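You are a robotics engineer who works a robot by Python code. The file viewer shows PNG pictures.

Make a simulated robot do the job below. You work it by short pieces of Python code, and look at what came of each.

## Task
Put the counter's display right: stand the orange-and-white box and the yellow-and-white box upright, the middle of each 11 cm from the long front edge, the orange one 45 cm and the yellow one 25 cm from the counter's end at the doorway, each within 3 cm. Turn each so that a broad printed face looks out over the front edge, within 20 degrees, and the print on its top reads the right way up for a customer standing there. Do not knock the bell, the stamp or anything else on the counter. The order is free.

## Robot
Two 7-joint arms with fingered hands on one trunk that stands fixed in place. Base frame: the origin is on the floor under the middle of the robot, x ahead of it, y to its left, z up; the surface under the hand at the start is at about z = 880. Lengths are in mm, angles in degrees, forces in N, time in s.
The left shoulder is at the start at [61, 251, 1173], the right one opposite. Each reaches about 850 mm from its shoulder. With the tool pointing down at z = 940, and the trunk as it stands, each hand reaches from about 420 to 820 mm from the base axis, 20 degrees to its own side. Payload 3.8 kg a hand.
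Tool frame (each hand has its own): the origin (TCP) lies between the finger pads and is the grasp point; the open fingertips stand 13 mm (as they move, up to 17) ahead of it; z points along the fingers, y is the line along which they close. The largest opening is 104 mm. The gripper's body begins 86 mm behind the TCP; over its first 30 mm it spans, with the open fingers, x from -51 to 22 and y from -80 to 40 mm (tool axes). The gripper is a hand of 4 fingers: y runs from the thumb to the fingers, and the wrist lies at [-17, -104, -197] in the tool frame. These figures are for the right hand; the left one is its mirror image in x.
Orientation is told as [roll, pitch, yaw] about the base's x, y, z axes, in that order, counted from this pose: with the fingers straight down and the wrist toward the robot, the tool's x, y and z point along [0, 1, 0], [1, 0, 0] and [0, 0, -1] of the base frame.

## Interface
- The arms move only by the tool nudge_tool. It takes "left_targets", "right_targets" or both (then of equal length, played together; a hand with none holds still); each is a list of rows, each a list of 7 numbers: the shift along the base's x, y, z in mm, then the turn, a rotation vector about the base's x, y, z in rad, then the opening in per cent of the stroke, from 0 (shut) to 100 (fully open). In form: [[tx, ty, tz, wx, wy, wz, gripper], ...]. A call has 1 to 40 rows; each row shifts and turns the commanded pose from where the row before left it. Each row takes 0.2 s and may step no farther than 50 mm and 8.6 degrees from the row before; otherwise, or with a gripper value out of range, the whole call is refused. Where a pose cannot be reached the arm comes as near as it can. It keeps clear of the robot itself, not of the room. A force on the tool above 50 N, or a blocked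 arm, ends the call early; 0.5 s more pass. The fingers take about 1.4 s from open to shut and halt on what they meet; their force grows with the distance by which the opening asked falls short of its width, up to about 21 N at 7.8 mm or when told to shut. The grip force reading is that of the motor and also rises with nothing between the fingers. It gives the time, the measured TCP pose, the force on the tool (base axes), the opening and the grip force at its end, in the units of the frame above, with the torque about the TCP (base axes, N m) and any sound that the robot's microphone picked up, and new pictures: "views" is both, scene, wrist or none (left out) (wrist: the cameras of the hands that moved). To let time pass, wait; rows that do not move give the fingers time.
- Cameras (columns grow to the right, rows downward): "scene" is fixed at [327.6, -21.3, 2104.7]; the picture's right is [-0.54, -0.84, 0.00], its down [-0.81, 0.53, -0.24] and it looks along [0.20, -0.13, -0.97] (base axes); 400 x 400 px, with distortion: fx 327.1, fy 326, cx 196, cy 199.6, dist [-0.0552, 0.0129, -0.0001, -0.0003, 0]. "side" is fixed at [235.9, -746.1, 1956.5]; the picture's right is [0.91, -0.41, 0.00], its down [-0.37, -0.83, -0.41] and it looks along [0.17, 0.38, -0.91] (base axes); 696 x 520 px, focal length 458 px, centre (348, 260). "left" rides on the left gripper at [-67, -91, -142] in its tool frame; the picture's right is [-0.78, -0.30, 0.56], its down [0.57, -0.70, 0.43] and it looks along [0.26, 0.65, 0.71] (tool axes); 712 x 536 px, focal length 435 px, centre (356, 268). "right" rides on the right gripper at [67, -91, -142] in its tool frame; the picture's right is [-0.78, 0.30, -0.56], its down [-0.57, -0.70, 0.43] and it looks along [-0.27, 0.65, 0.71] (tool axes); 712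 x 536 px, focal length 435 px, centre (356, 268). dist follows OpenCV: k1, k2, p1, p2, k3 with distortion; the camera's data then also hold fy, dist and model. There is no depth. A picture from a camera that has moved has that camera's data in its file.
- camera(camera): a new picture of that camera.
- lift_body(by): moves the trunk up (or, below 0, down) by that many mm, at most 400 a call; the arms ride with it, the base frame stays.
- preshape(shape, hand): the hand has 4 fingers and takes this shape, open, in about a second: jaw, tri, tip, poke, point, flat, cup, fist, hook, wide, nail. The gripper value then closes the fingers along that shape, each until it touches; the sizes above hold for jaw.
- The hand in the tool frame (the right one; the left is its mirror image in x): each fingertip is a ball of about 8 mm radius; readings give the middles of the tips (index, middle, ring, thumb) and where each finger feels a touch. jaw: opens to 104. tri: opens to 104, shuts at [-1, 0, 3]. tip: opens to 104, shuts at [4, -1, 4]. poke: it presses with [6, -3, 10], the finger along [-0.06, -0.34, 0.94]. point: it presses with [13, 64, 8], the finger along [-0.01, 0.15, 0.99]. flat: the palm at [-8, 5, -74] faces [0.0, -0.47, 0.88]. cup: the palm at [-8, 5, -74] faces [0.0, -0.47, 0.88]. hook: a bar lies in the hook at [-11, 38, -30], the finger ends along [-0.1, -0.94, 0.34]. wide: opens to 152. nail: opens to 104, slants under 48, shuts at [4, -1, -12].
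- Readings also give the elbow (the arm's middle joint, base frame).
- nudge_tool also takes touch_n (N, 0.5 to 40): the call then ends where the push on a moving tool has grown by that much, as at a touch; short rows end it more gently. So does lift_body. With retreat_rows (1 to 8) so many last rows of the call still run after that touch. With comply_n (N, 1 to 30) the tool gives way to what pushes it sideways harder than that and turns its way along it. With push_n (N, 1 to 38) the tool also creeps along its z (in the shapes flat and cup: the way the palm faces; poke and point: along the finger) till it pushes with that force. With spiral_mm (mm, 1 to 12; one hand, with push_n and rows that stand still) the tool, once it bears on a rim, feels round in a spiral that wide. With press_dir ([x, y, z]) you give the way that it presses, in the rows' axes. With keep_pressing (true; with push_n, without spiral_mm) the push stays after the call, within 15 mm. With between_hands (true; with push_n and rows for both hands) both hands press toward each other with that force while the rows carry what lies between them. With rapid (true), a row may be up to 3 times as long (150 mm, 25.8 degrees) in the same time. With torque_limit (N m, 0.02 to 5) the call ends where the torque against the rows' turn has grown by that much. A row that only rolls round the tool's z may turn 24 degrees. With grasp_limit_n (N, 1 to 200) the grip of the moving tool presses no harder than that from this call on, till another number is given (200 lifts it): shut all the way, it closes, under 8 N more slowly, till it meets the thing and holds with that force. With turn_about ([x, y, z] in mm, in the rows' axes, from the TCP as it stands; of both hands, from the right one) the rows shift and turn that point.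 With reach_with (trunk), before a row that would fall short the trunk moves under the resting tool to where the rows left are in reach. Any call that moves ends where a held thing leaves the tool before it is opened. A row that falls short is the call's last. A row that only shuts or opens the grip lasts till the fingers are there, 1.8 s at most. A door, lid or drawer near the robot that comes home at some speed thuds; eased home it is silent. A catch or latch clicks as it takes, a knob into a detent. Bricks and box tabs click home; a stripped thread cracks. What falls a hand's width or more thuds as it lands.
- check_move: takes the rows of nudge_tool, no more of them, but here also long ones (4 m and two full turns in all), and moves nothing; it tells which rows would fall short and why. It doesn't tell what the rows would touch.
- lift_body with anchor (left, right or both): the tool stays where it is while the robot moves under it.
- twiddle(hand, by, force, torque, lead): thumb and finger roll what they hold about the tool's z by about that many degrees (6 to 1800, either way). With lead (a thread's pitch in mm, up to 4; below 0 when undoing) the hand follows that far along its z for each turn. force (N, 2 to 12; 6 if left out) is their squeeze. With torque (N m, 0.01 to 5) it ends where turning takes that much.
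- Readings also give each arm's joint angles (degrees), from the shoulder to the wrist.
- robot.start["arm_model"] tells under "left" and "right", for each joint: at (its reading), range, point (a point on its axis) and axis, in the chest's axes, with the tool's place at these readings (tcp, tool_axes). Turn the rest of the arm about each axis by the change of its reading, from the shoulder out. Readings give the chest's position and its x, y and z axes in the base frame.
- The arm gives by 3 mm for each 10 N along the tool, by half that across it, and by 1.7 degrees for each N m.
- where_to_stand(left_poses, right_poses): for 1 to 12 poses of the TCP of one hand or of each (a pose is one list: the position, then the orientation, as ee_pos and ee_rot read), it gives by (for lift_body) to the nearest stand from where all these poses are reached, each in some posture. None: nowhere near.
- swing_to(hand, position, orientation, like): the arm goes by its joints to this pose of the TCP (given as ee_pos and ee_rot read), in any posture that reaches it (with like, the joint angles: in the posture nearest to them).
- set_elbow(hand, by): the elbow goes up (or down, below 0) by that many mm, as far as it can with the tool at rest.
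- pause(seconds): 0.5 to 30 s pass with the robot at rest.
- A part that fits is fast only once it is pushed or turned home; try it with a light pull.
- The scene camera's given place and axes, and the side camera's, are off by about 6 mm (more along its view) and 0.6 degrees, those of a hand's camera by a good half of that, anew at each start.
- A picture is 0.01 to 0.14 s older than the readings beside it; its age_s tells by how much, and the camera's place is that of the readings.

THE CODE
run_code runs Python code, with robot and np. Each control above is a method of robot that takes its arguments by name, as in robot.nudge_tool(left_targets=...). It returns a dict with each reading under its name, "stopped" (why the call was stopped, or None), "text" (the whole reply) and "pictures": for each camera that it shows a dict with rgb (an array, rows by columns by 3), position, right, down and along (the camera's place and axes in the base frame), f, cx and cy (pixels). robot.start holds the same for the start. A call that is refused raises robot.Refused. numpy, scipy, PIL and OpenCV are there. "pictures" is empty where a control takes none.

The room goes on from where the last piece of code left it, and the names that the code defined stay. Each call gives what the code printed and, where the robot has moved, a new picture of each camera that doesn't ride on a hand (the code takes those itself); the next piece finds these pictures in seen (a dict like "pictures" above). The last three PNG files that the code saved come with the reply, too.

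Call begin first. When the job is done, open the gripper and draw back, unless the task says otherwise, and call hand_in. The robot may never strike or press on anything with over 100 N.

Request:
begin()

```text
The code runs in /workdir/runs/start0.
time: 0.0
left_ee_pos: [519.8, -49.6, 1153.8]
left_ee_rot: [0.1, 0.1, 0.1]
left_contact_force: [0.1, -0.6, -0.6]
left_ft_torque: [0.0, -0.03, 0.03]
left_opening: 103.7
left_grip_force: 0.1
left_shape: jaw
left_fingertips: [[-12.4, 59.1, 3.2], [10.6, 60.0, 3.6], [34.6, 59.7, -0.2], [0.5, -60.3, 1.0]]
left_joint angles: [96.9, -0.9, -57.5, 89.2, 48.2, -115.6, 69.2]
left_elbow: [382.5, 222.1, 1192.1]
right_ee_pos: [405.1, -440.0, 1094.9]
right_ee_rot: [-0.1, 0.1, 0.1]
right_contact_force: [0.7, -0.3, 0.3]
right_ft_torque: [-0.02, -0.03, 0.01]
right_opening: 103.4
right_grip_force: 0.1
right_shape: jaw
right_fingertips: [[12.1, 59.3, 2.1], [-11.2, 60.4, 3.6], [-35.9, 59.1, 0.4], [0.4, -59.8, 0.5]]
right_joint angles: [2.6, 78.0, 37.9, 126.1, 80.6, -92.6, 28.1]
right_elbow: [83.5, -568.8, 1119.6]
trunk travel left (down, up): [-325.0, 431.0]
chest position: [44.0, -1.8, 1174.0]
chest axes: [[0.9936, 0.0004, -0.1127], [-0.0002, 1.0, 0.0017], [0.1127, -0.0017, 0.9936]]
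at 0 s; pictures: scene, side
```

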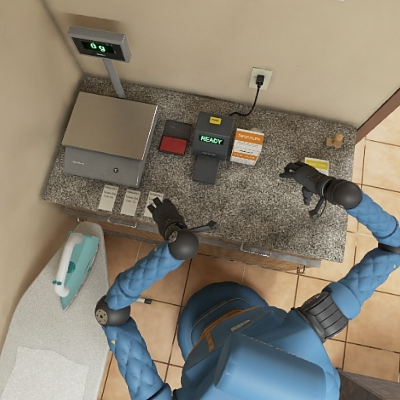

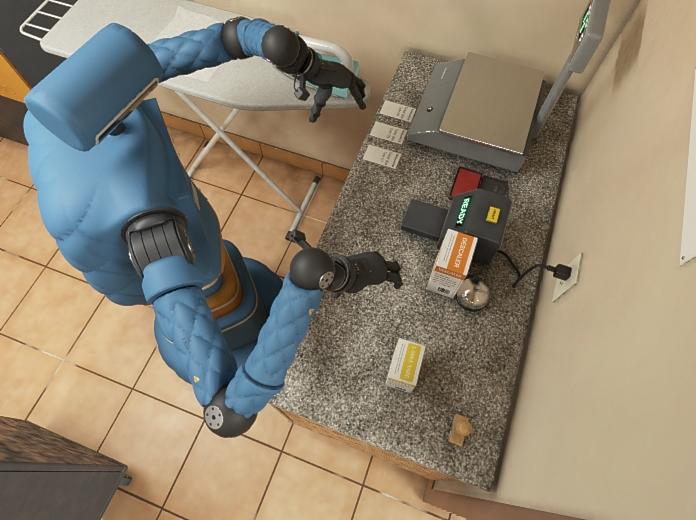

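```python
import numpy as np, cv2
from PIL import Image
print(robot.start.keys())
for k,v in robot.start.items():
    if k not in('pictures','text'): print(k, v)
for n,p in robot.start['pictures'].items():
    print(n,{k:(v if k!='rgb' else v.shape) for k,v in p.items()})
def save(p,name,crop=None,s=1):
    im=p['rgb'] if isinstance(p,dict) else p
    im=np.asarray(im)
    if crop: im=im[crop[1]:crop[3],crop[0]:crop[2]]
    if s!=1: im=cv2.resize(im,None,fx=s,fy=s,interpolation=cv2.INTER_CUBIC)
    Image.fromarray(im).save(name)
P=robot.start['pictures']
save(P['scene'],'a.png',(180,70,400,290),5)
save(P['side'],'b.png',(260,180,600,520),3)
```

```text
dict_keys(['stopped', 'text', 'time', 'left_ee_pos', 'left_ee_rot', 'left_contact_force', 'left_ft_torque', 'left_opening', 'left_grip_force', 'left_shape', 'left_fingertips', 'left_joint angles', 'left_elbow', 'right_ee_pos', 'right_ee_rot', 'right_contact_force', 'right_ft_torque', 'right_opening', 'right_grip_force', 'right_shape', 'right_fingertips', 'right_joint angles', 'right_elbow', 'trunk travel left (down, up)', 'chest position', 'chest axes', 'pictures', 'arm_model'])
stopped None
time 0.0
left_ee_pos [519.8, -49.6, 1153.8]
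left_ee_rot [0.1, 0.1, 0.1]
left_contact_force [0.1, -0.6, -0.6]
left_ft_torque [0.0, -0.03, 0.03]
left_opening 103.7
left_grip_force 0.1
left_shape jaw
left_fingertips [[-12.4, 59.1, 3.2], [10.6, 60.0, 3.6], [34.6, 59.7, -0.2], [0.5, -60.3, 1.0]]
left_joint angles [96.9, -0.9, -57.5, 89.2, 48.2, -115.6, 69.2]
left_elbow [382.5, 222.1, 1192.1]
right_ee_pos [405.1, -440.0, 1094.9]
right_ee_rot [-0.1, 0.1, 0.1]
right_contact_force [0.7, -0.3, 0.3]
right_ft_torque [-0.02, -0.03, 0.01]
right_opening 103.4
right_grip_force 0.1
right_shape jaw
right_fingertips [[12.1, 59.3, 2.1], [-11.2, 60.4, 3.6], [-35.9, 59.1, 0.4], [0.4, -59.8, 0.5]]
right_joint angles [2.6, 78.0, 37.9, 126.1, 80.6, -92.6, 28.1]
right_elbow [83.5, -568.8, 1119.6]
trunk travel left (down, up) [-325.0, 431.0]
chest position [44.0, -1.8, 1174.0]
chest axes [[0.9936, 0.0004, -0.1127], [-0.0002, 1.0, 0.0017], [0.1127, -0.0017, 0.9936]]
arm_model {'left': {'at': [96.9, -0.92, -57.47, 89.15, 48.21, -115.56, 69.22], 'range': [[-66.0, 170.0], [-23.0, 147.0], [-147.0, 147.0], [2.0, 144.0], [-164.0, 164.0], [-115.0, 115.0], [-172.0, 172.0]], 'point': [[16.3, 183.6, 0.3], [16.3, 252.6, 0.2], [112.3, 251.1, 12.1], [333.8, 222.6, 55.7], [357.0, 142.2, 110.1], [343.8, -28.2, 218.4], [381.7, -28.3, 178.5]], 'axis': [[-0.0002, -1.0, 0.0017], [-0.1233, 0.0017, 0.9924], [-0.9922, 0.016, -0.1233], [0.0953, -0.5391, -0.8368], [0.0653, 0.8422, -0.5351], [-0.6771, -0.3566, -0.6438], [-0.6895, 0.0014, 0.7243]], 'slides': [False, False, False, False, False, False, False], 'tcp': [470.1, -45.4, 35.1], 'tool_axes': [[-0.0004, 1.0, -0.0024], [0.9934, 0.0007, 0.1147], [0.1147, -0.0023, -0.9934]]}, 'right': {'at': [2.64, 77.96, 37.89, 126.08, 80.56, -92.56, 28.13], 'range': [[-66.0, 170.0], [-23.0, 147.0], [-147.0, 147.0], [2.0, 144.0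], [-164.0, 164.0], [-115.0, 115.0], [-172.0, 172.0]], 'point': [[16.2, -179.6, 0.9], [16.2, -248.7, 1.0], [17.2, -343.3, -19.0], [41.9, -567.8, -46.8], [113.2, -548.4, 20.2], [236.0, -452.6, 149.3], [274.0, -452.7, 109.5]], 'axis': [[-0.0002, -1.0, 0.0017], [-0.9988, 0.0001, -0.0492], [0.0101, -0.9783, -0.2068], [-0.6514, -0.1633, 0.7409], [0.6072, 0.4733, 0.6382], [0.3419, -0.8807, 0.3278], [0.6894, -0.002, -0.7243]], 'slides': [False, False, False, False, False, False, False], 'tcp': [362.3, -436.3, -34.0], 'tool_axes': [[-0.0004, 1.0, -0.0032], [0.9934, 0.0008, 0.1147], [0.1147, -0.0031, -0.9934]]}}
scene {'position': array([ 327.6,  -21.3, 2104.7]), 'right': array([-0.5435, -0.8394,  0.    ]), 'down': array([-0.8145,  0.5273, -0.242 ]), 'along': array([ 0.2031, -0.1315, -0.9703]), 'f': 327.1, 'cx': 196.0, 'cy': 199.6, 'fy': 326.0, 'dist': array([-0.0552,  0.0129, -0.0001, -0.0003,  0.    ]), 'model': 'radial', 'age_s': 0.103, 'rgb': (400, 400, 3)}
right {'position': array([ 314.7, -372.7, 1239.4]), 'right': array([ 0.2981, -0.7754,  0.5568]), 'down': array([-0.7005, -0.5739, -0.4241]), 'along': array([ 0.6484, -0.2636, -0.7142]), 'f': 435.2, 'cx': 356.0, 'cy': 268.0, 'age_s': 0.106, 'rgb': (536, 712, 3)}
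left {'position': array([ 431. , -115. , 1296.3]), 'right': array([-0.2962, -0.7752, -0.558 ]), 'down': array([-0.7017,  0.5731, -0.4235]), 'along': array([ 0.648 ,  0.2661, -0.7136]), 'f': 435.2, 'cx': 356.0, 'cy': 268.0, 'age_s': 0.109, 'rgb': (536, 712, 3)}
side {'position': array([ 235.9, -746.1, 1956.5]), 'right': array([ 0.9127, -0.4086,  0.    ]), 'down': array([-0.3724, -0.8317, -0.4119]), 'along': array([ 0.1683,  0.3759, -0.9112]), 'f': 458.4, 'cx': 348.0, 'cy': 260.0, 'age_s': 0.102, 'rgb': (520, 696, 3)}
at 0 s; pictures: a.png, b.png
```

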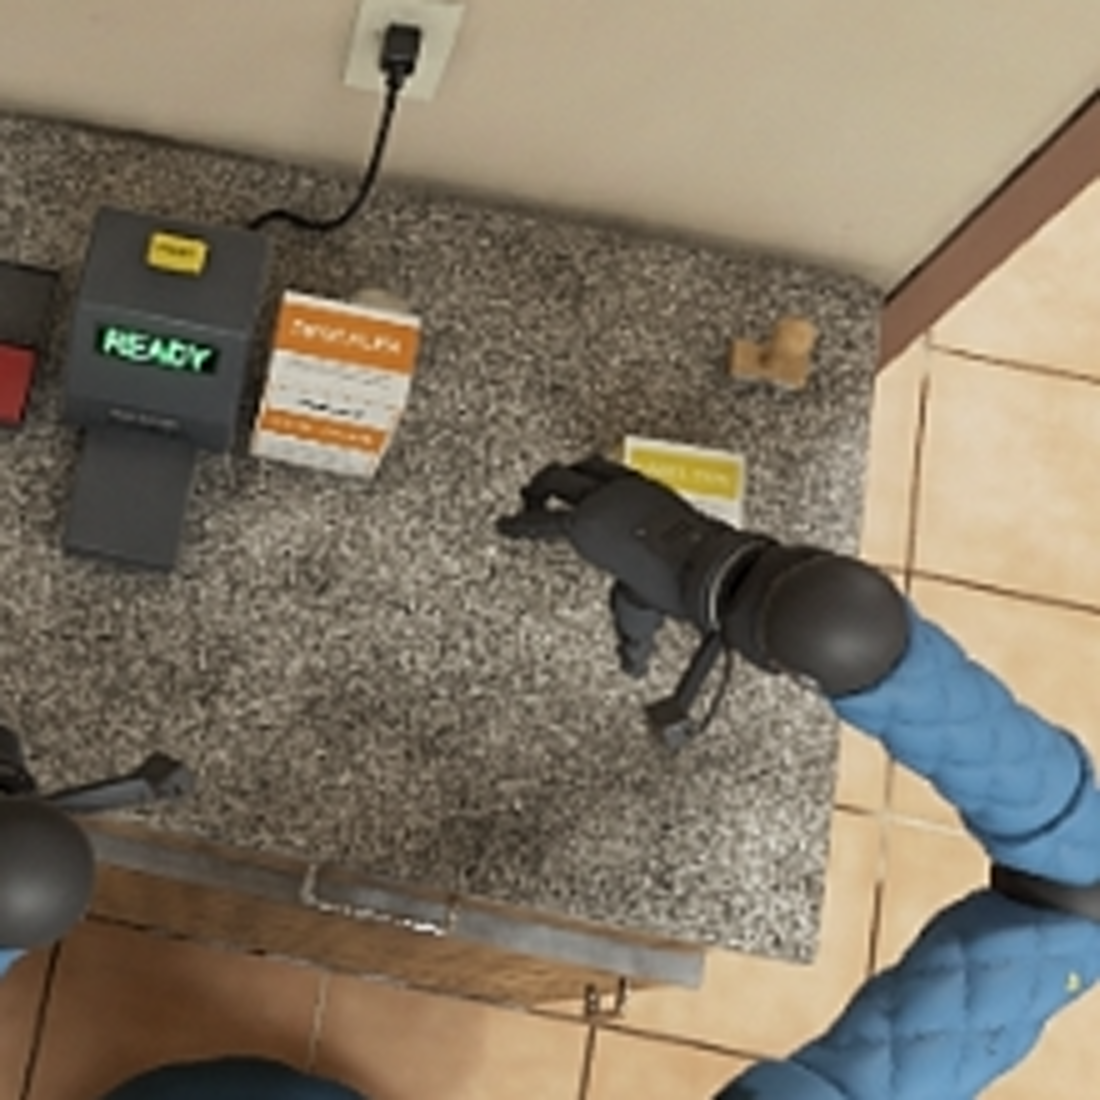

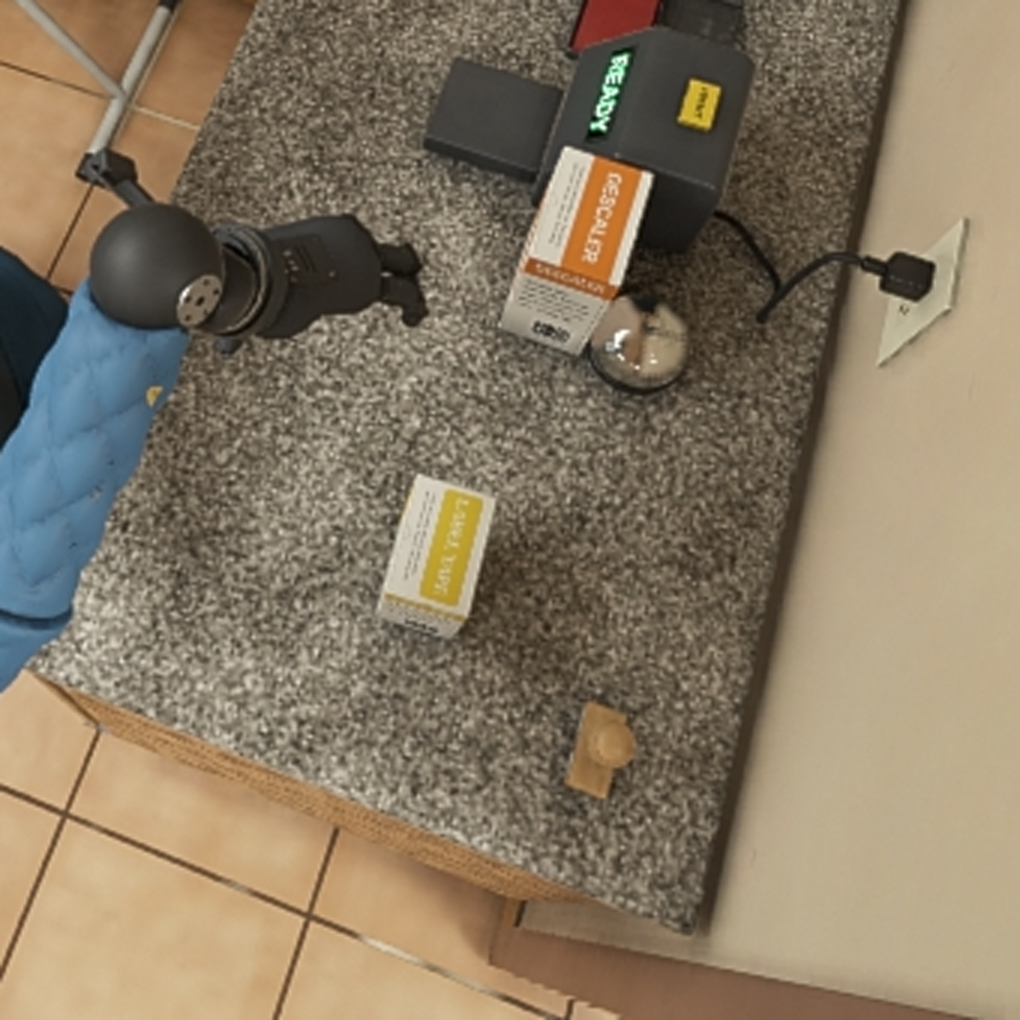

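```python
save(P['right'],'a.png',None,1.5)
save(P['left'],'b.png',None,1.5)
save(P['scene'],'c.png',None,2.5)
```

```text
at 0 s; pictures: a.png, b.png, c.png
```

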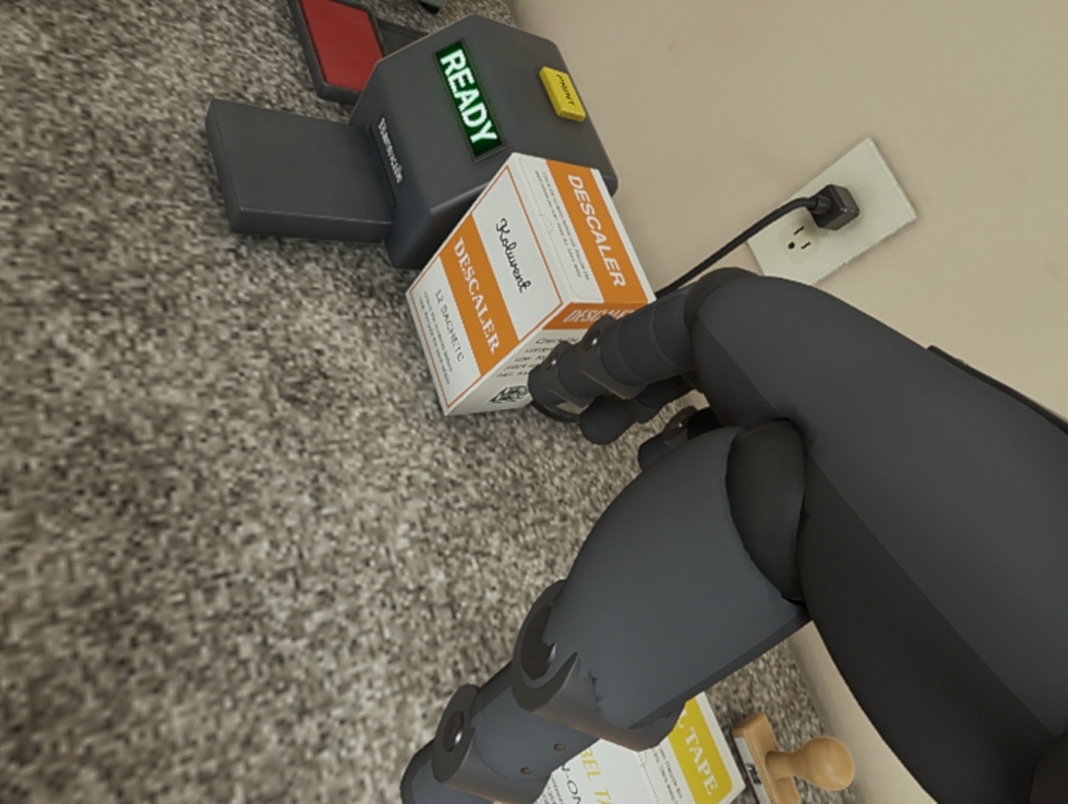

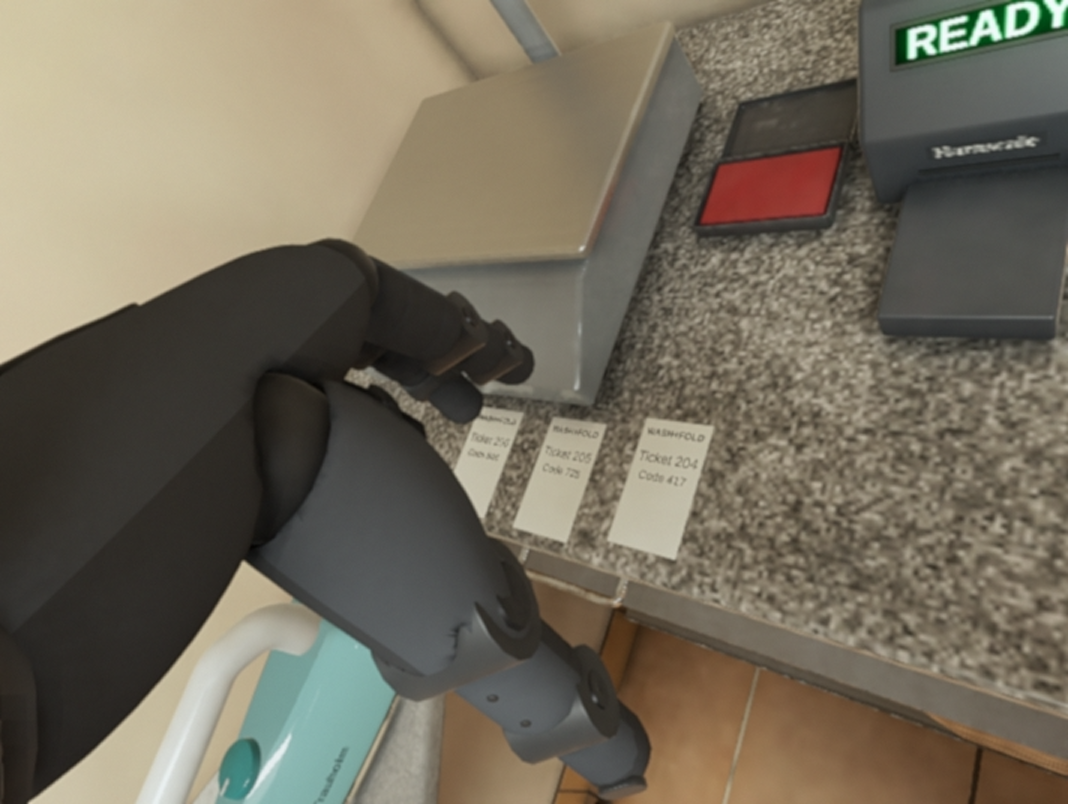

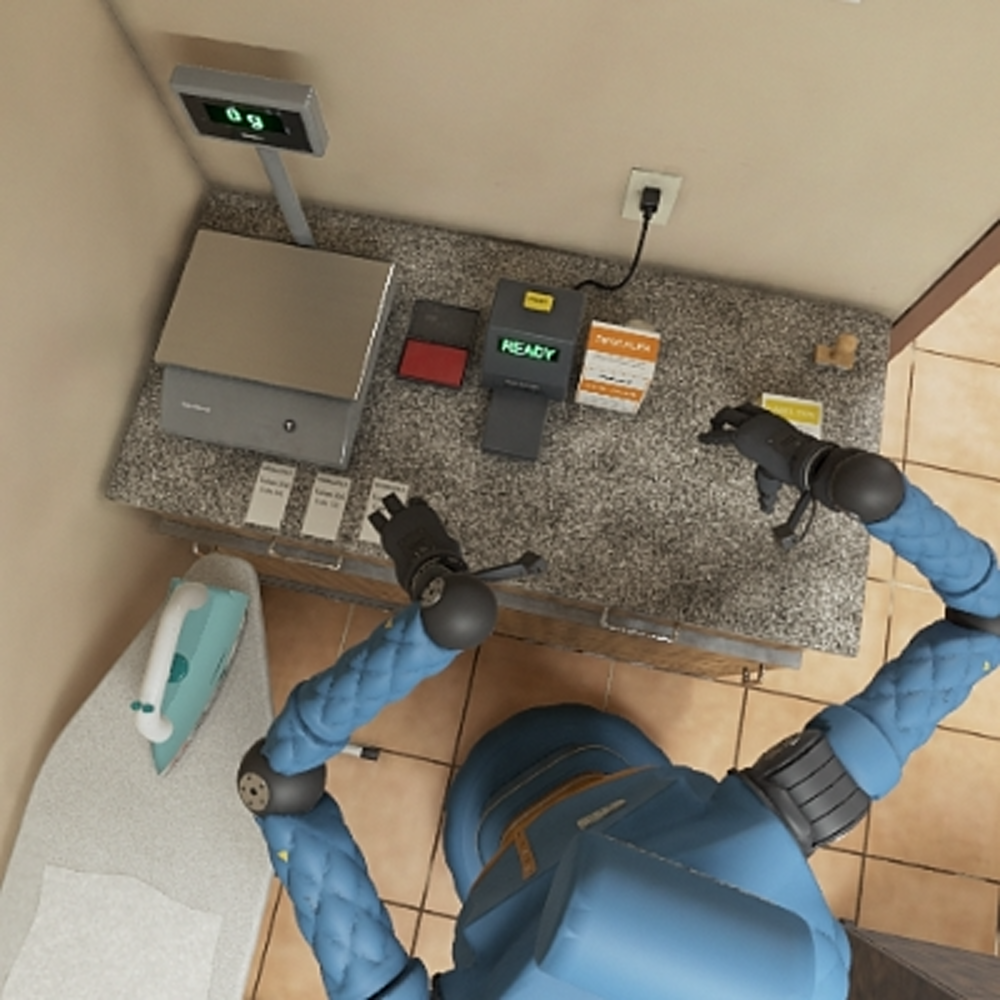

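```python
def ray(p,u,v):
    fx=p['f']; fy=p.get('fy',fx)
    if 'dist' in p and p['dist'] is not None:
        K=np.array([[fx,0,p['cx']],[0,fy,p['cy']],[0,0,1]])
        x,y=cv2.undistortPoints(np.array([[[u,v]]],float),K,np.array(p['dist'],float))[0,0]
    else: x=(u-p['cx'])/fx; y=(v-p['cy'])/fy
    d=np.array(p['along'])+x*np.array(p['right'])+y*np.array(p['down'])
    return np.array(p['position'],float),d/np.linalg.norm(d)
def onz(p,u,v,z):
    o,d=ray(p,u,v); return o+d*(z-o[2])/d[2]
def tri(obs):
    A=np.zeros((3,3));b=np.zeros(3);R=[]
    for p,u,v in obs:
        o,d=ray(p,u,v);M=np.eye(3)-np.outer(d,d);A+=M;b+=M@o;R.append((M,o))
    x=np.linalg.solve(A,b)
    return x,[round(float(np.linalg.norm(M@(x-o))),1) for M,o in R]
def proj(p,X):
    X=np.atleast_2d(X)-np.array(p['position'])
    c=np.stack([X@p['right'],X@p['down'],X@p['along']],1)
    fx=p['f']; fy=p.get('fy',fx)
    K=np.array([[fx,0,p['cx']],[0,fy,p['cy']],[0,0,1]])
    d=np.array(p['dist'],float) if 'dist' in p else np.zeros(5)
    return cv2.projectPoints(c,np.zeros(3),np.zeros(3),K,d)[0][:,0]
np.set_printoptions(precision=1,suppress=True)
sc,sd,rr,ll=P['scene'],P['side'],P['right'],P['left']
def S(x,y): return (sc,(x+.5)/5-.5+180,(y+.5)/5-.5+70)
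def D(x,y): return (sd,(x+.5)/3-.5+260,(y+.5)/3-.5+180)
def W(x,y,c=rr): return (c,(x+.5)/1.5-.5,(y+.5)/1.5-.5)
print('front right',tri([S(812,963),D(22,662)]), onz(*S(812,963),880))
print('back right',tri([S(884,292),D(695,933)]),onz(*S(884,292),880),onz(*D(695,933),880))
print('front left',tri([(sc,42,198.5),(sd,405,50)]),onz(sc,42,198.5,880),onz(sd,405,50,880))
print('or top BL',tri([S(285,292),D(655,175),W(598,169)]))
print('or top BR',tri([S(420,316),D(617,287),W(655,297)]))
print('or top FL',tri([S(274,349),D(563,147),W(515,153)]))
print('or top FR',tri([S(412,375),D(525,257),W(562,304)]))
print('or bot FR',tri([S(374,477),D(499,328),W(446,414)]))
print('or bot FL',tri([S(250,453),W(406,294)]))
print('yl top BL',tri([S(626,436),D(495,496)]))
print('yl top BR',tri([S(745,452),D(466,617),W(745,787)]))
print('yl top FL',onz(*D(416,475),980),onz(*D(383,594),980))
print('stamp knob',tri([S(795,340),D(612,745),W(826,764)]))
print('bell',onz(*D(640,345),900), onz(*D(645,300),940))
```

```text
front right (array([  98.6, -533.1,  835.9]), [21.8, 21.8]) [  85.4 -513.1  880. ]
back right (array([ 484. , -907.1,  891.2]), [5.5, 5.5]) [ 480.  -913.2  880. ] [ 492.2 -910.1  880. ]
front left (array([919.6, 319. , 866.9]), [1.2, 1.2]) [914.6 315.3 880. ] [909.9 306.  880. ]
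or top BL (array([ 698.1, -432.2, 1029.3]), [2.5, 2.0, 4.0])
or top BR (array([ 628.2, -500.1, 1030.2]), [4.5, 2.9, 6.2])
or top FL (array([ 652. , -388.3, 1034.1]), [14.9, 7.0, 9.3])
or top FR (array([ 583.8, -456.4, 1028.5]), [18.7, 7.4, 13.0])
or bot FR (array([ 577.8, -453.6,  886. ]), [4.0, 2.7, 6.0])
or bot FL (array([ 643.6, -382.4,  890.3]), [2.5, 2.5])
yl top BL (array([ 481.8, -595.6,  988.3]), [1.1, 1.1])
yl top BR (array([ 425.8, -662.8,  977.5]), [5.2, 1.9, 3.9])
yl top FL [ 440.  -557.5  980. ] [ 380.9 -623.8  980. ]
stamp knob (array([ 483.7, -778. ,  938.4]), [6.7, 3.6, 4.3])
bell [ 672.  -520.1  900. ] [ 678.6 -497.3  940. ]
at 0 s; pictures: none, as the robot has not moved
```

```python
from scipy.spatial.transform import Rotation as Rot
R0=np.array([[0,1,0],[1,0,0],[0,0,-1]],float).T
def Rof(rpy): return Rot.from_euler('xyz',rpy,degrees=True)
last=robot.start
def rows_to(hand,pos,rpy,g,step=25,astep=5,frm=None):
    p0,r0=frm if frm else (last[hand+'_ee_pos'],last[hand+'_ee_rot'])
    d=np.array(pos,float)-np.array(p0); w=(Rof(rpy)*Rof(r0).inv()).as_rotvec()
    n=int(max(1,np.ceil(np.linalg.norm(d)/step),np.ceil(np.degrees(np.linalg.norm(w))/astep)))
    return [[*(d/n),*(w/n),g] for _ in range(n)]
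def rep(r,hand='right'):
    print('stopped',r['stopped'],'t',r['time'])
    for k in ['ee_pos','ee_rot','contact_force','ft_torque','opening','grip_force','joint angles','elbow']:
        print(' ',k,r.get(hand+'_'+k),end=';')
    print()
def go(hand,pos,rpy,g,step=25,astep=5,**kw):
    global last
    rows=rows_to(hand,pos,rpy,g,step,astep)
    r=robot.nudge_tool(**{hand+'_targets':[[float(x) for x in q] for q in rows]},**kw)
    last=r; rep(r,hand); return r
poses=[[640,-444,1000,0,0,-45],[640,-444,1100,0,0,-45],[481,-273,1000,0,0,-45],[481,-273,1100,0,0,-45],[432,-610,950,0,0,-45],[432,-610,1050,0,0,-45],[340,-414,950,0,0,-45],[340,-414,1050,0,0,-45]]
print(robot.where_to_stand(right_poses=poses)['text'])
for q in poses:
    print(q, robot.check_move(right_targets=[[float(x) for x in r] for r in rows_to('right',q[:3],q[3:],100)])['text'])
```

```text
by: 200.0
[640, -444, 1000, 0, 0, -45] every row is in reach
right fingertips at the last pose, as now bent (base frame): [[689.0, -477.0, 1000.0], [673.0, -494.0, 999.0], [656.0, -510.0, 1003.0], [596.0, -401.0, 1002.0]]
[640, -444, 1100, 0, 0, -45] every row is in reach
right fingertips at the last pose, as now bent (base frame): [[688.0, -476.0, 1100.0], [673.0, -493.0, 1099.0], [655.0, -509.0, 1103.0], [596.0, -401.0, 1102.0]]
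[481, -273, 1000, 0, 0, -45] every row is in reach
right fingertips at the last pose, as now bent (base frame): [[529.0, -305.0, 1000.0], [514.0, -322.0, 999.0], [496.0, -338.0, 1003.0], [437.0, -230.0, 1002.0]]
[481, -273, 1100, 0, 0, -45] every row is in reach
right fingertips at the last pose, as now bent (base frame): [[529.0, -305.0, 1100.0], [514.0, -322.0, 1099.0], [496.0, -338.0, 1103.0], [437.0, -230.0, 1102.0]]
[432, -610, 950, 0, 0, -45] every row is in reach
right fingertips at the last pose, as now bent (base frame): [[480.0, -642.0, 950.0], [465.0, -659.0, 949.0], [447.0, -675.0, 953.0], [388.0, -567.0, 952.0]]
[432, -610, 1050, 0, 0, -45] every row is in reach
right fingertips at the last pose, as now bent (base frame): [[480.0, -642.0, 1050.0], [465.0, -659.0, 1049.0], [447.0, -675.0, 1053.0], [388.0, -567.0, 1052.0]]
[340, -414, 950, 0, 0, -45] right hand would fall short: row 7, 8, 9, 10 (row 7: joint 4 at its end (1 is at the shoulder); short by 16.0 mm and 5.0 degrees; the last pose is in reach with the trunk moved by 100.0 mm; with reach_with the robot looks for a place from which the rows are in reach)
right fingertips at the last pose, as now bent (base frame): [[388.0, -446.0, 950.0], [373.0, -463.0, 949.0], [355.0, -479.0, 953.0], [296.0, -371.0, 952.0]]
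[340, -414, 1050, 0, 0, -45] right hand would fall short: row 8, 9, 10 (row 8: joint 4 at its end (1 is at the shoulder); short by 5.0 mm and 2.0 degrees; the last pose is in reach with the trunk moved by -100.0 mm; with reach_with the robot looks for a place from which the rows are in reach)
right fingertips at the last pose, as now bent (base frame): [[388.0, -446.0, 1050.0], [373.0, -463.0, 1049.0], [355.0, -479.0, 1053.0], [296.0, -371.0, 1052.0]]
at 0 s; pictures: scene, side
```

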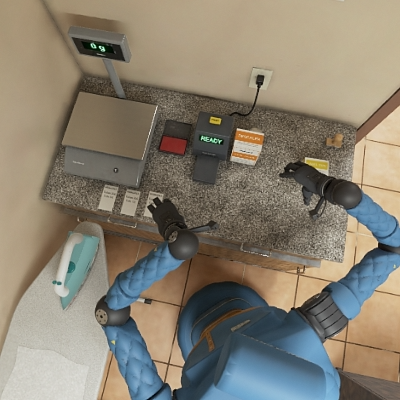

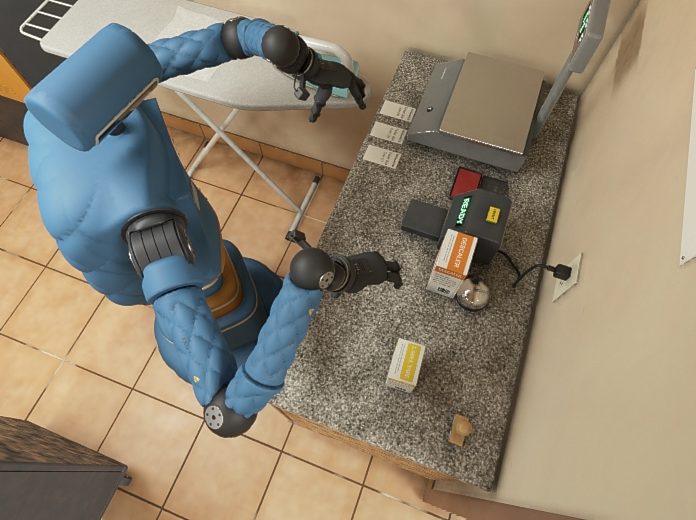

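```python
last=robot.lift_body(by=200); print(last['text'])
for q in poses:
    print(q, robot.check_move(right_targets=[[float(x) for x in r] for r in rows_to('right',q[:3],q[3:],100)])['text'].split('\n')[0])
```

```text
time: 3.0
left_ee_pos: [519.4, -50.0, 1352.6]
left_ee_rot: [0.2, -0.1, 0.0]
left_contact_force: [-0.2, 0.0, 0.2]
left_ft_torque: [0.04, -0.01, 0.0]
left_opening: 103.7
left_grip_force: 0.0
left_shape: jaw
left_fingertips: [[-12.4, 59.1, 3.2], [10.6, 60.0, 3.6], [34.6, 59.7, -0.2], [0.5, -60.3, 1.0]]
left_joint angles: [86.8, -5.7, -49.5, 81.4, 35.7, -115.5, 57.8]
left_elbow: [345.4, 197.0, 1369.2]
right_ee_pos: [404.5, -440.9, 1295.0]
right_ee_rot: [-0.2, 0.0, 0.1]
right_contact_force: [0.3, 0.1, 0.0]
right_ft_torque: [-0.02, -0.01, -0.02]
right_opening: 103.4
right_grip_force: 0.1
right_shape: jaw
right_fingertips: [[12.1, 59.3, 2.1], [-11.2, 60.4, 3.6], [-35.6, 60.0, -0.3], [0.4, -59.8, 0.5]]
right_joint angles: [17.1, 83.1, 13.0, 120.5, 80.2, -86.3, 28.6]
right_elbow: [61.2, -571.6, 1349.0]
trunk travel left (down, up): [-525.0, 231.0]
chest position: [10.4, -2.4, 1371.7]
chest axes: [[0.9998, 0.0, -0.0206], [0.0, 1.0, 0.0018], [0.0206, -0.0018, 0.9998]]
[640, -444, 1000, 0, 0, -45] every row is in reach
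[640, -444, 1100, 0, 0, -45] every row is in reach
[481, -273, 1000, 0, 0, -45] every row is in reach
[481, -273, 1100, 0, 0, -45] every row is in reach
[432, -610, 950, 0, 0, -45] every row is in reach
[432, -610, 1050, 0, 0, -45] every row is in reach
[340, -414, 950, 0, 0, -45] every row is in reach
[340, -414, 1050, 0, 0, -45] every row is in reach
at 3 s; pictures: scene, side
```

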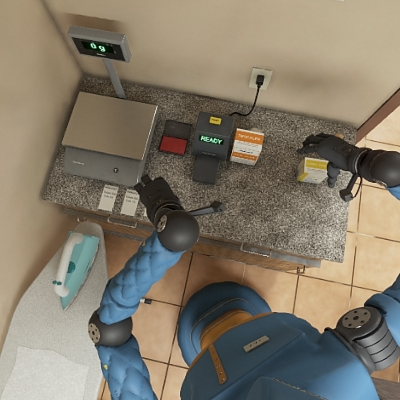

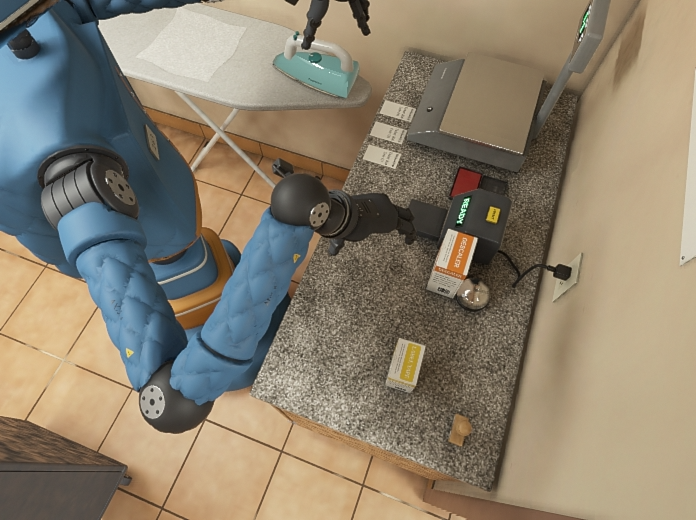

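```python
sd1=seen['side']; sc1=seen['scene']
save(sd1,'a.png',(230,320,430,470),5)
r=go('right',[430,-430,1200],[0,0,-45],100,views='wrist')
v1=r['pictures']['right']; save(v1,'b.png',None,1.5)
```

```text
stopped None t 6.2
  ee_pos [429.1, -427.6, 1201.5];  ee_rot [0.1, -0.2, -44.8];  contact_force [0.9, 0.1, -0.4];  ft_torque [-0.02, -0.03, 0.01];  opening 103.5;  grip_force 0.1;  joint angles [-22.7, 116.6, 17.2, 126.4, 65.7, -72.1, 101.6];  elbow [113.7, -534.2, 1497.1];
at 6 s; pictures: scene, side, a.png, b.png
```

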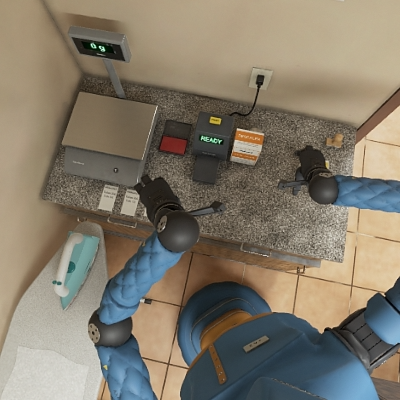

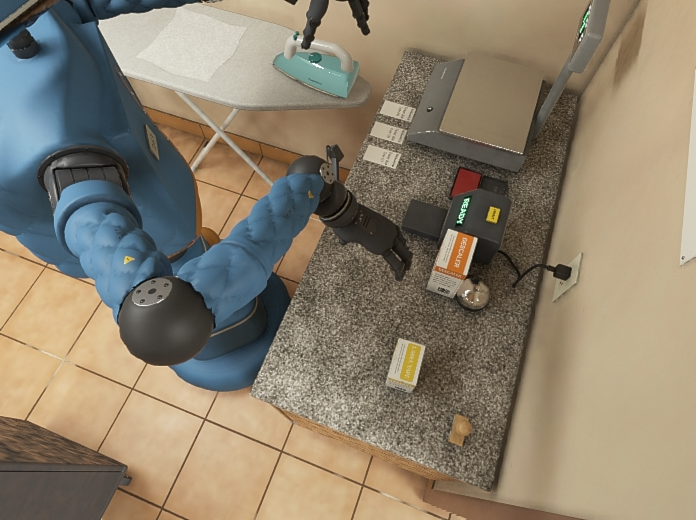

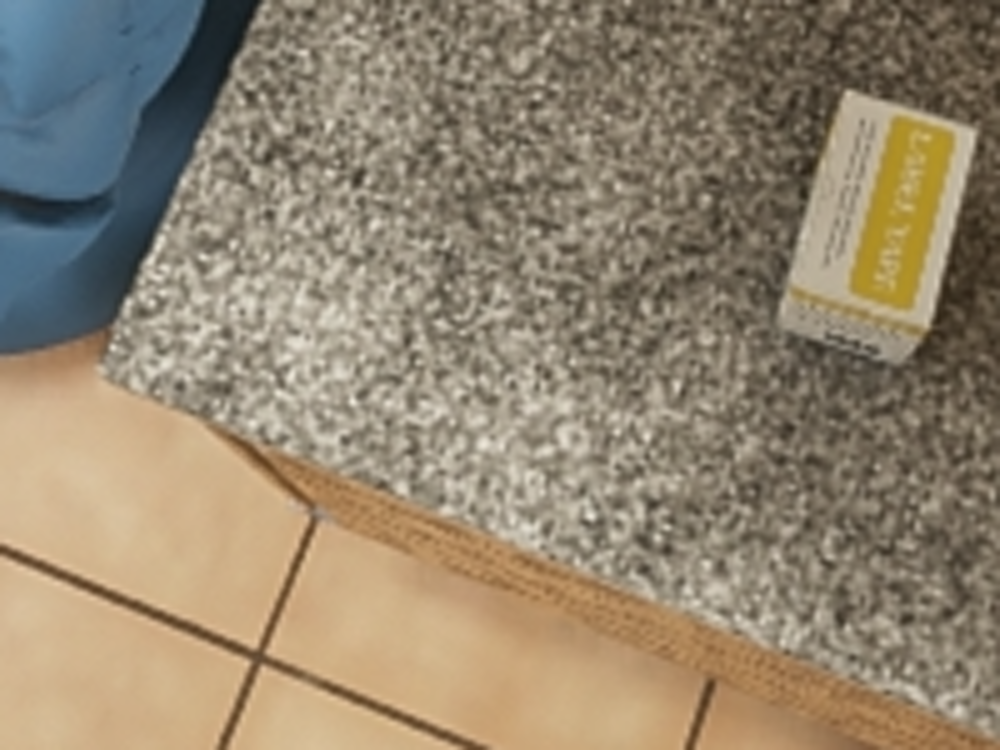

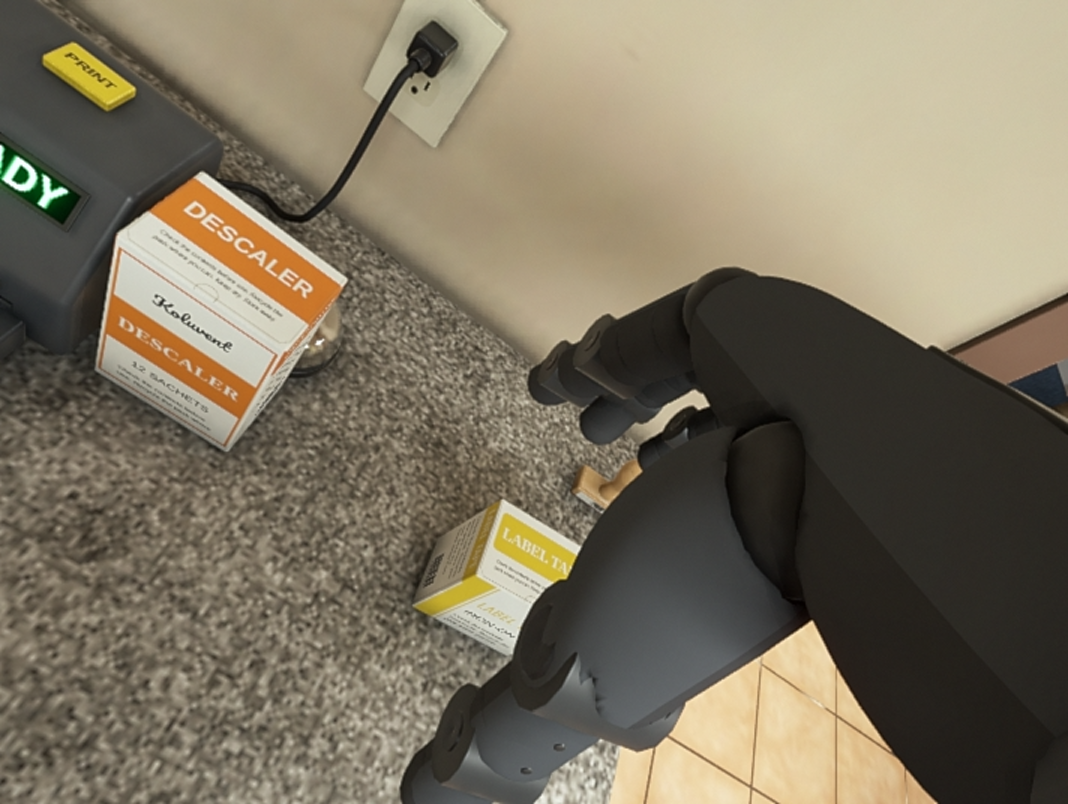

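```python
def V(x,y): return W(x,y,v1)
print('or top BL',tri([V(201,171),W(598,169)]))
print('or top BR',tri([V(347,278),W(655,297)]))
print('or top FL',tri([V(117,234),W(515,153)]))
print('or top FR',tri([V(278,353),W(562,304)]))
print('or bot FR',tri([V(226,451),W(446,414)]))
print('or bot FL',tri([V(95,370),W(406,294)]))
cs=(sd1,230+(97+.5)/5-.5,320+(374+.5)/5-.5)
print('corner',tri([cs,S(812,963)]),onz(*cs,880))
r=go('right',[330,-560,1150],[0,0,-45],100,views='wrist')
v2=r['pictures']['right']; save(v2,'b.png',None,1.5)
```

```text
or top BL (array([ 696.9, -426.7, 1029.4]), [1.5, 1.5])
or top BR (array([ 623.8, -491.9, 1033.9]), [0.1, 0.1])
or top FL (array([ 649.4, -379.2, 1028.9]), [1.6, 1.6])
or top FR (array([ 582.1, -445.6, 1020.6]), [0.5, 0.5])
or bot FR (array([ 578. , -446.3,  886.2]), [1.4, 1.4])
or bot FL (array([ 647.7, -378.9,  883.3]), [1.5, 1.5])
corner (array([  88. , -514.9,  875.7]), [3.4, 3.4]) [  91.9 -516.3  880. ]
stopped None t 8.1
  ee_pos [328.6, -561.7, 1152.1];  ee_rot [0.1, -0.1, -45.2];  contact_force [-0.1, 0.1, 0.0];  ft_torque [-0.01, 0.02, 0.03];  opening 103.5;  grip_force 0.1;  joint angles [22.7, 120.0, -48.1, 127.8, 53.8, -46.7, 92.2];  elbow [-7.7, -541.1, 1513.0];
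at 8 s; pictures: scene, side, b.png
```

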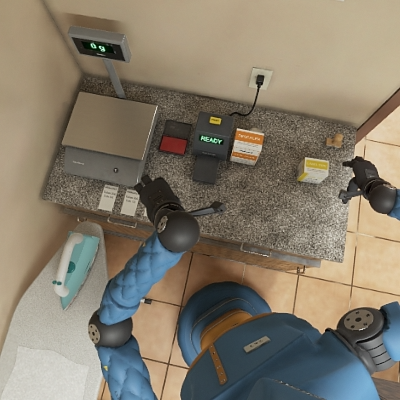

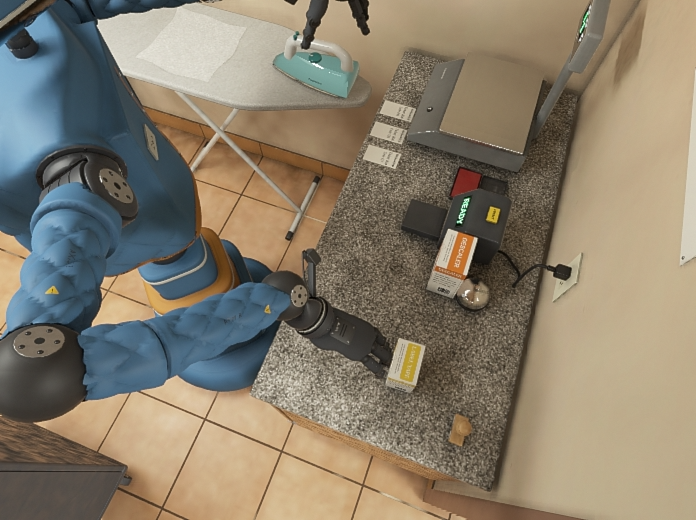

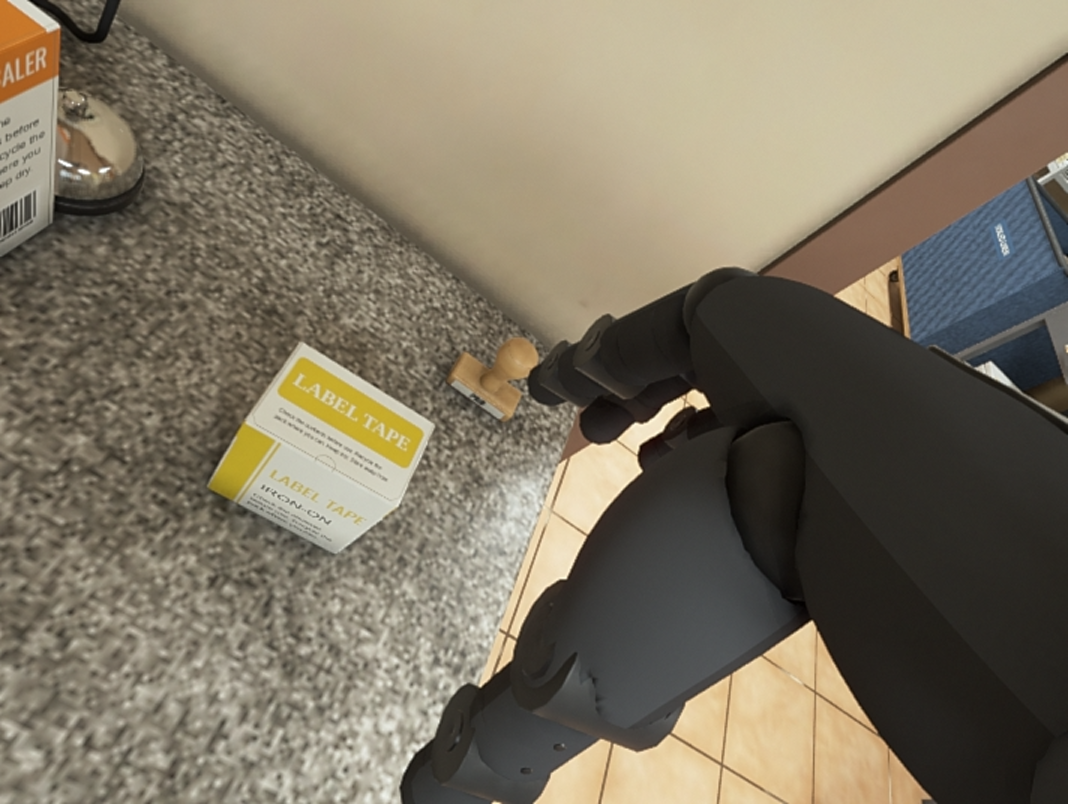

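```python
def V2(x,y): return W(x,y,v2)
print('y top BL',tri([V(502,499),V2(301,342)]))
print('y top FL',tri([V(476,574),V2(243,423)]))
print('y bot FL',tri([V(414,605),V2(207,486)]))
print('y top BR',tri([W(745,787),V2(434,423)]))
for z in (985,990):
  print(z,[onz(*V2(*q),z) for q in [(301,342),(434,423),(398,506),(243,423)]])
print('bot',[onz(*V2(*q),882) for q in [(207,486),(335,553)]])
print('or top BR',tri([V(347,278),W(655,297),V2(60,23)]))
print('bell top',tri([V2(72,97),D(645,302)]))
print('or bot BR',onz(*V2(51,222),882))
print('end edge v2',[onz(*V2(*q),881) for q in [(578,412),(530,545),(483,678)]])
print('end edge v1',[onz(*V(*q),881) for q in [(620,750),(611,800)]])
print('front edge left cam',[onz(*W(*q,ll),881) for q in [(500,538),(700,600),(1060,715)]])
print('front edge side',[onz(sd1,*q,881) for q in [(249.2,394.4),(282,320),(405,50)]])
print('printer top', tri([V(221,143),W(617,180)]))
```

```text
y top BL (array([ 483.1, -589.7,  977.8]), [0.8, 0.8])
y top FL (array([ 439.1, -550. ,  977.9]), [0.2, 0.2])
y bot FL (array([ 438.8, -550.6,  883.1]), [0.6, 0.6])
y top BR (array([ 425.4, -656.1,  978.6]), [0.3, 0.3])
985 [array([ 480. , -587.3,  985. ]), array([ 423.4, -652. ,  985. ]), array([ 379.8, -614.5,  985. ]), array([ 436.5, -548. ,  985. ])]
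990 [array([ 477.2, -585.1,  990. ]), array([ 421.6, -648.7,  990. ]), array([ 378.7, -611.8,  990. ]), array([ 434.4, -546.4,  990. ])]
bot [array([ 439.7, -551.3,  882. ]), array([ 381.2, -616.4,  882. ])]
or top BR (array([ 627.8, -494.9, 1030.1]), [1.2, 1.7, 1.7])
bell top (array([ 669.6, -505.7,  950.3]), [5.1, 5.1])
or bot BR [ 627.1 -496.5  882. ]
end edge v2 [array([ 452.8, -872.5,  881. ]), array([ 349.7, -768.1,  881. ]), array([ 274.3, -692.8,  881. ])]
end edge v1 [array([ 277.2, -690.5,  881. ]), array([ 250.3, -665.1,  881. ])]
front edge left cam [array([709.3, 114. , 881. ]), array([583.1, -12.4, 881. ]), array([ 453.3, -140.4,  881. ])]
front edge side [array([  92.5, -516.7,  881. ]), array([ 222.7, -383. ,  881. ]), array([909.3, 305. , 881. ])]
printer top (array([ 739. , -448.6, 1010. ]), [0.6, 0.6])
at 8 s; pictures: none, as the robot has not moved
```

```python
def UN(p): return np.array([(p[0]+p[1]+418)/2**.5,(p[0]-p[1]-600)/2**.5])
def XY(U,N): return np.array([((U+N)*2**.5-418+600)/2,((U-N)*2**.5-418-600)/2])
print('tray',[UN(onz(*W(*q),900)) for q in [(235,208),(390,222)]])
print('targets',XY(450,110),XY(250,110),'orange',UN([638,-436.8]),'yellow',UN([432.2,-603.1]))
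r=go('left',[500,70,1352],[0,0,0],100)
g=XY(441,334)
r=go('right',[g[0],g[1],1110],[0,0,-45.3],100,views='wrist')
v3=r['pictures']['right']; save(v3,'b.png',None,1.5)
```

```text
tray [array([534.3, 192. ]), array([535.2, 298.3])]
targets [ 487.  -268.6] [ 345.6 -410. ] orange [437.8 335.7] yellow [174.7 307.8]
stopped None t 10.1
  ee_pos [498.1, 73.3, 1351.7];  ee_rot [-0.2, 0.3, 0.0];  contact_force [-0.5, 0.0, -0.1];  ft_torque [-0.02, 0.02, -0.01];  opening 103.7;  grip_force 0.0;  joint angles [89.2, 19.6, -55.9, 102.7, 56.2, -112.8, 65.1];  elbow [338.1, 335.3, 1386.7];
stopped None t 13.4
  ee_pos [638.2, -431.0, 1110.4];  ee_rot [0.0, 0.1, -45.2];  contact_force [0.3, -0.1, -0.2];  ft_torque [0.01, 0.0, 0.03];  opening 103.5;  grip_force 0.0;  joint angles [56.3, 35.9, -36.4, 70.9, 20.4, -87.2, 57.0];  elbow [261.6, -429.5, 1237.8];
at 13 s; pictures: scene, side, b.png
```

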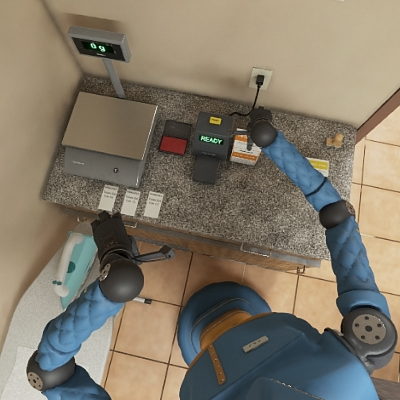

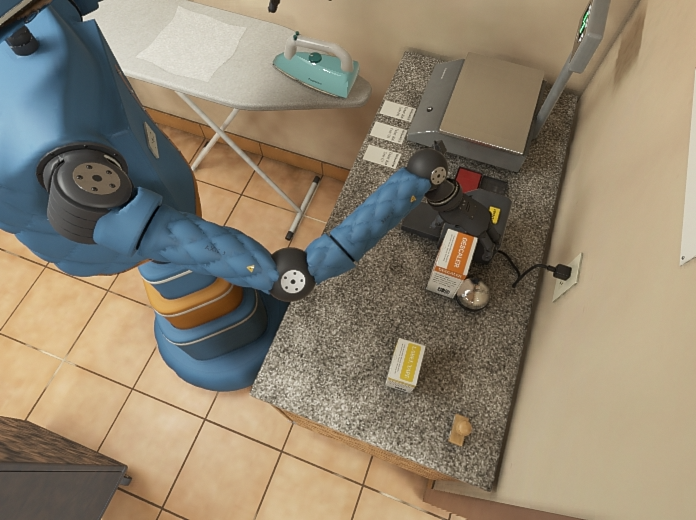

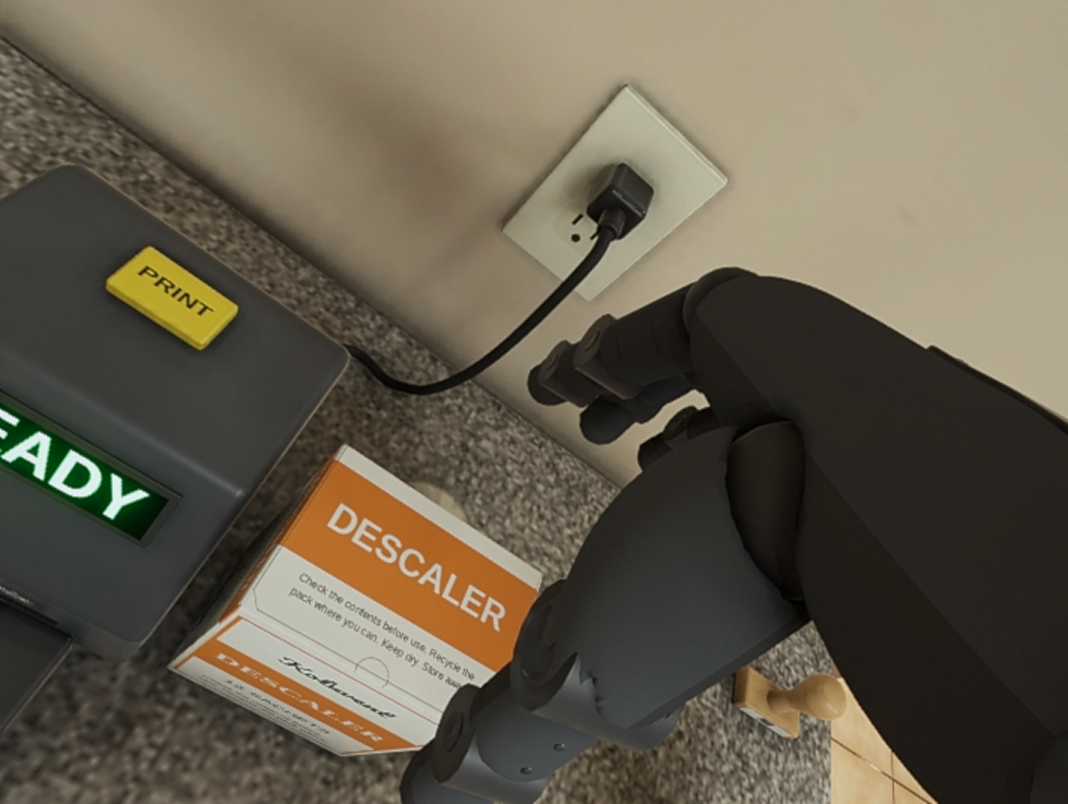

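```python
def V3(x,y): return W(x,y,v3)
c=[onz(*V3(*q),1030) for q in [(345,444),(542,574),(228,614)]]
print(c,[UN(x) for x in c])
for nm,o in [('BL',[V3(345,444),V(201,171),W(598,169)]),('BR',[V3(542,574),V(347,278),W(655,297),V2(60,23)]),('FL',[V3(228,614),V(117,234),W(515,153)]),('botFL',[V3(168,667),V(95,370),W(406,294)]),('botFR',[V3(343,757),V(226,451),W(446,414)])]:
    t=tri(o);print(nm,t,UN(t[0]))
print('hand',UN(last['right_ee_pos']))
```

```text
[array([ 697.1, -424.2, 1030. ]), array([ 628.3, -492.2, 1030. ]), array([ 648. , -372.7, 1030. ])] [array([488.5, 368.6]), array([391.8, 368. ]), array([490.2, 297.4])]
BL (array([ 697.9, -426.4, 1028.3]), [1.2, 0.9, 2.1]) [487.6 370.7]
BR (array([ 628.5, -494.8, 1029.1]), [1.5, 1.1, 1.7, 2.0]) [390.1 370.1]
FL (array([ 648.7, -377.2, 1028.8]), [4.1, 0.5, 3.7]) [487.6 301.1]
botFL (array([ 649.3, -378.5,  881.1]), [1.0, 1.2, 2.0]) [487.  302.5]
botFR (array([ 579.6, -446.5,  883.3]), [1.0, 1.1, 1.9]) [389.7 301.3]
hand [442.1 331.8]
at 13 s; pictures: none, as the robot has not moved
```

```python
g=XY(442,335)
r=go('right',[g[0],g[1],1055],[0,0,-45.1],100,step=15)
r=go('right',[g[0],g[1],995],[0,0,-45.1],100,step=8,touch_n=3,views='wrist')
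print(UN(r['right_ee_pos']))
save(r['pictures']['right'],'b.png',None,1.5)
```

```text
stopped None t 14.6
  ee_pos [639.4, -436.5, 1055.3];  ee_rot [0.1, 0.0, -45.2];  contact_force [0.2, 0.5, 0.3];  ft_torque [0.0, -0.02, -0.01];  opening 103.5;  grip_force 0.2;  joint angles [53.0, 35.2, -38.5, 66.5, 19.5, -79.8, 59.3];  elbow [254.2, -417.7, 1224.2];
stopped stopped in row 8 (right hand): the force on the tool changed by as much as was asked; the commanded pose now lies on the row's line, as far along as the tool got t 17.9
  ee_pos [642.1, -430.5, 995.8];  ee_rot [0.1, 0.0, -45.2];  contact_force [1.3, -1.0, 0.0];  ft_torque [0.03, -0.01, -0.02];  opening 104.1;  grip_force 0.0;  joint angles [50.4, 31.5, -39.3, 58.6, 16.4, -71.6, 61.0];  elbow [257.6, -401.8, 1209.2];
[445.2 334.2]
at 18 s; pictures: scene, side, b.png
```

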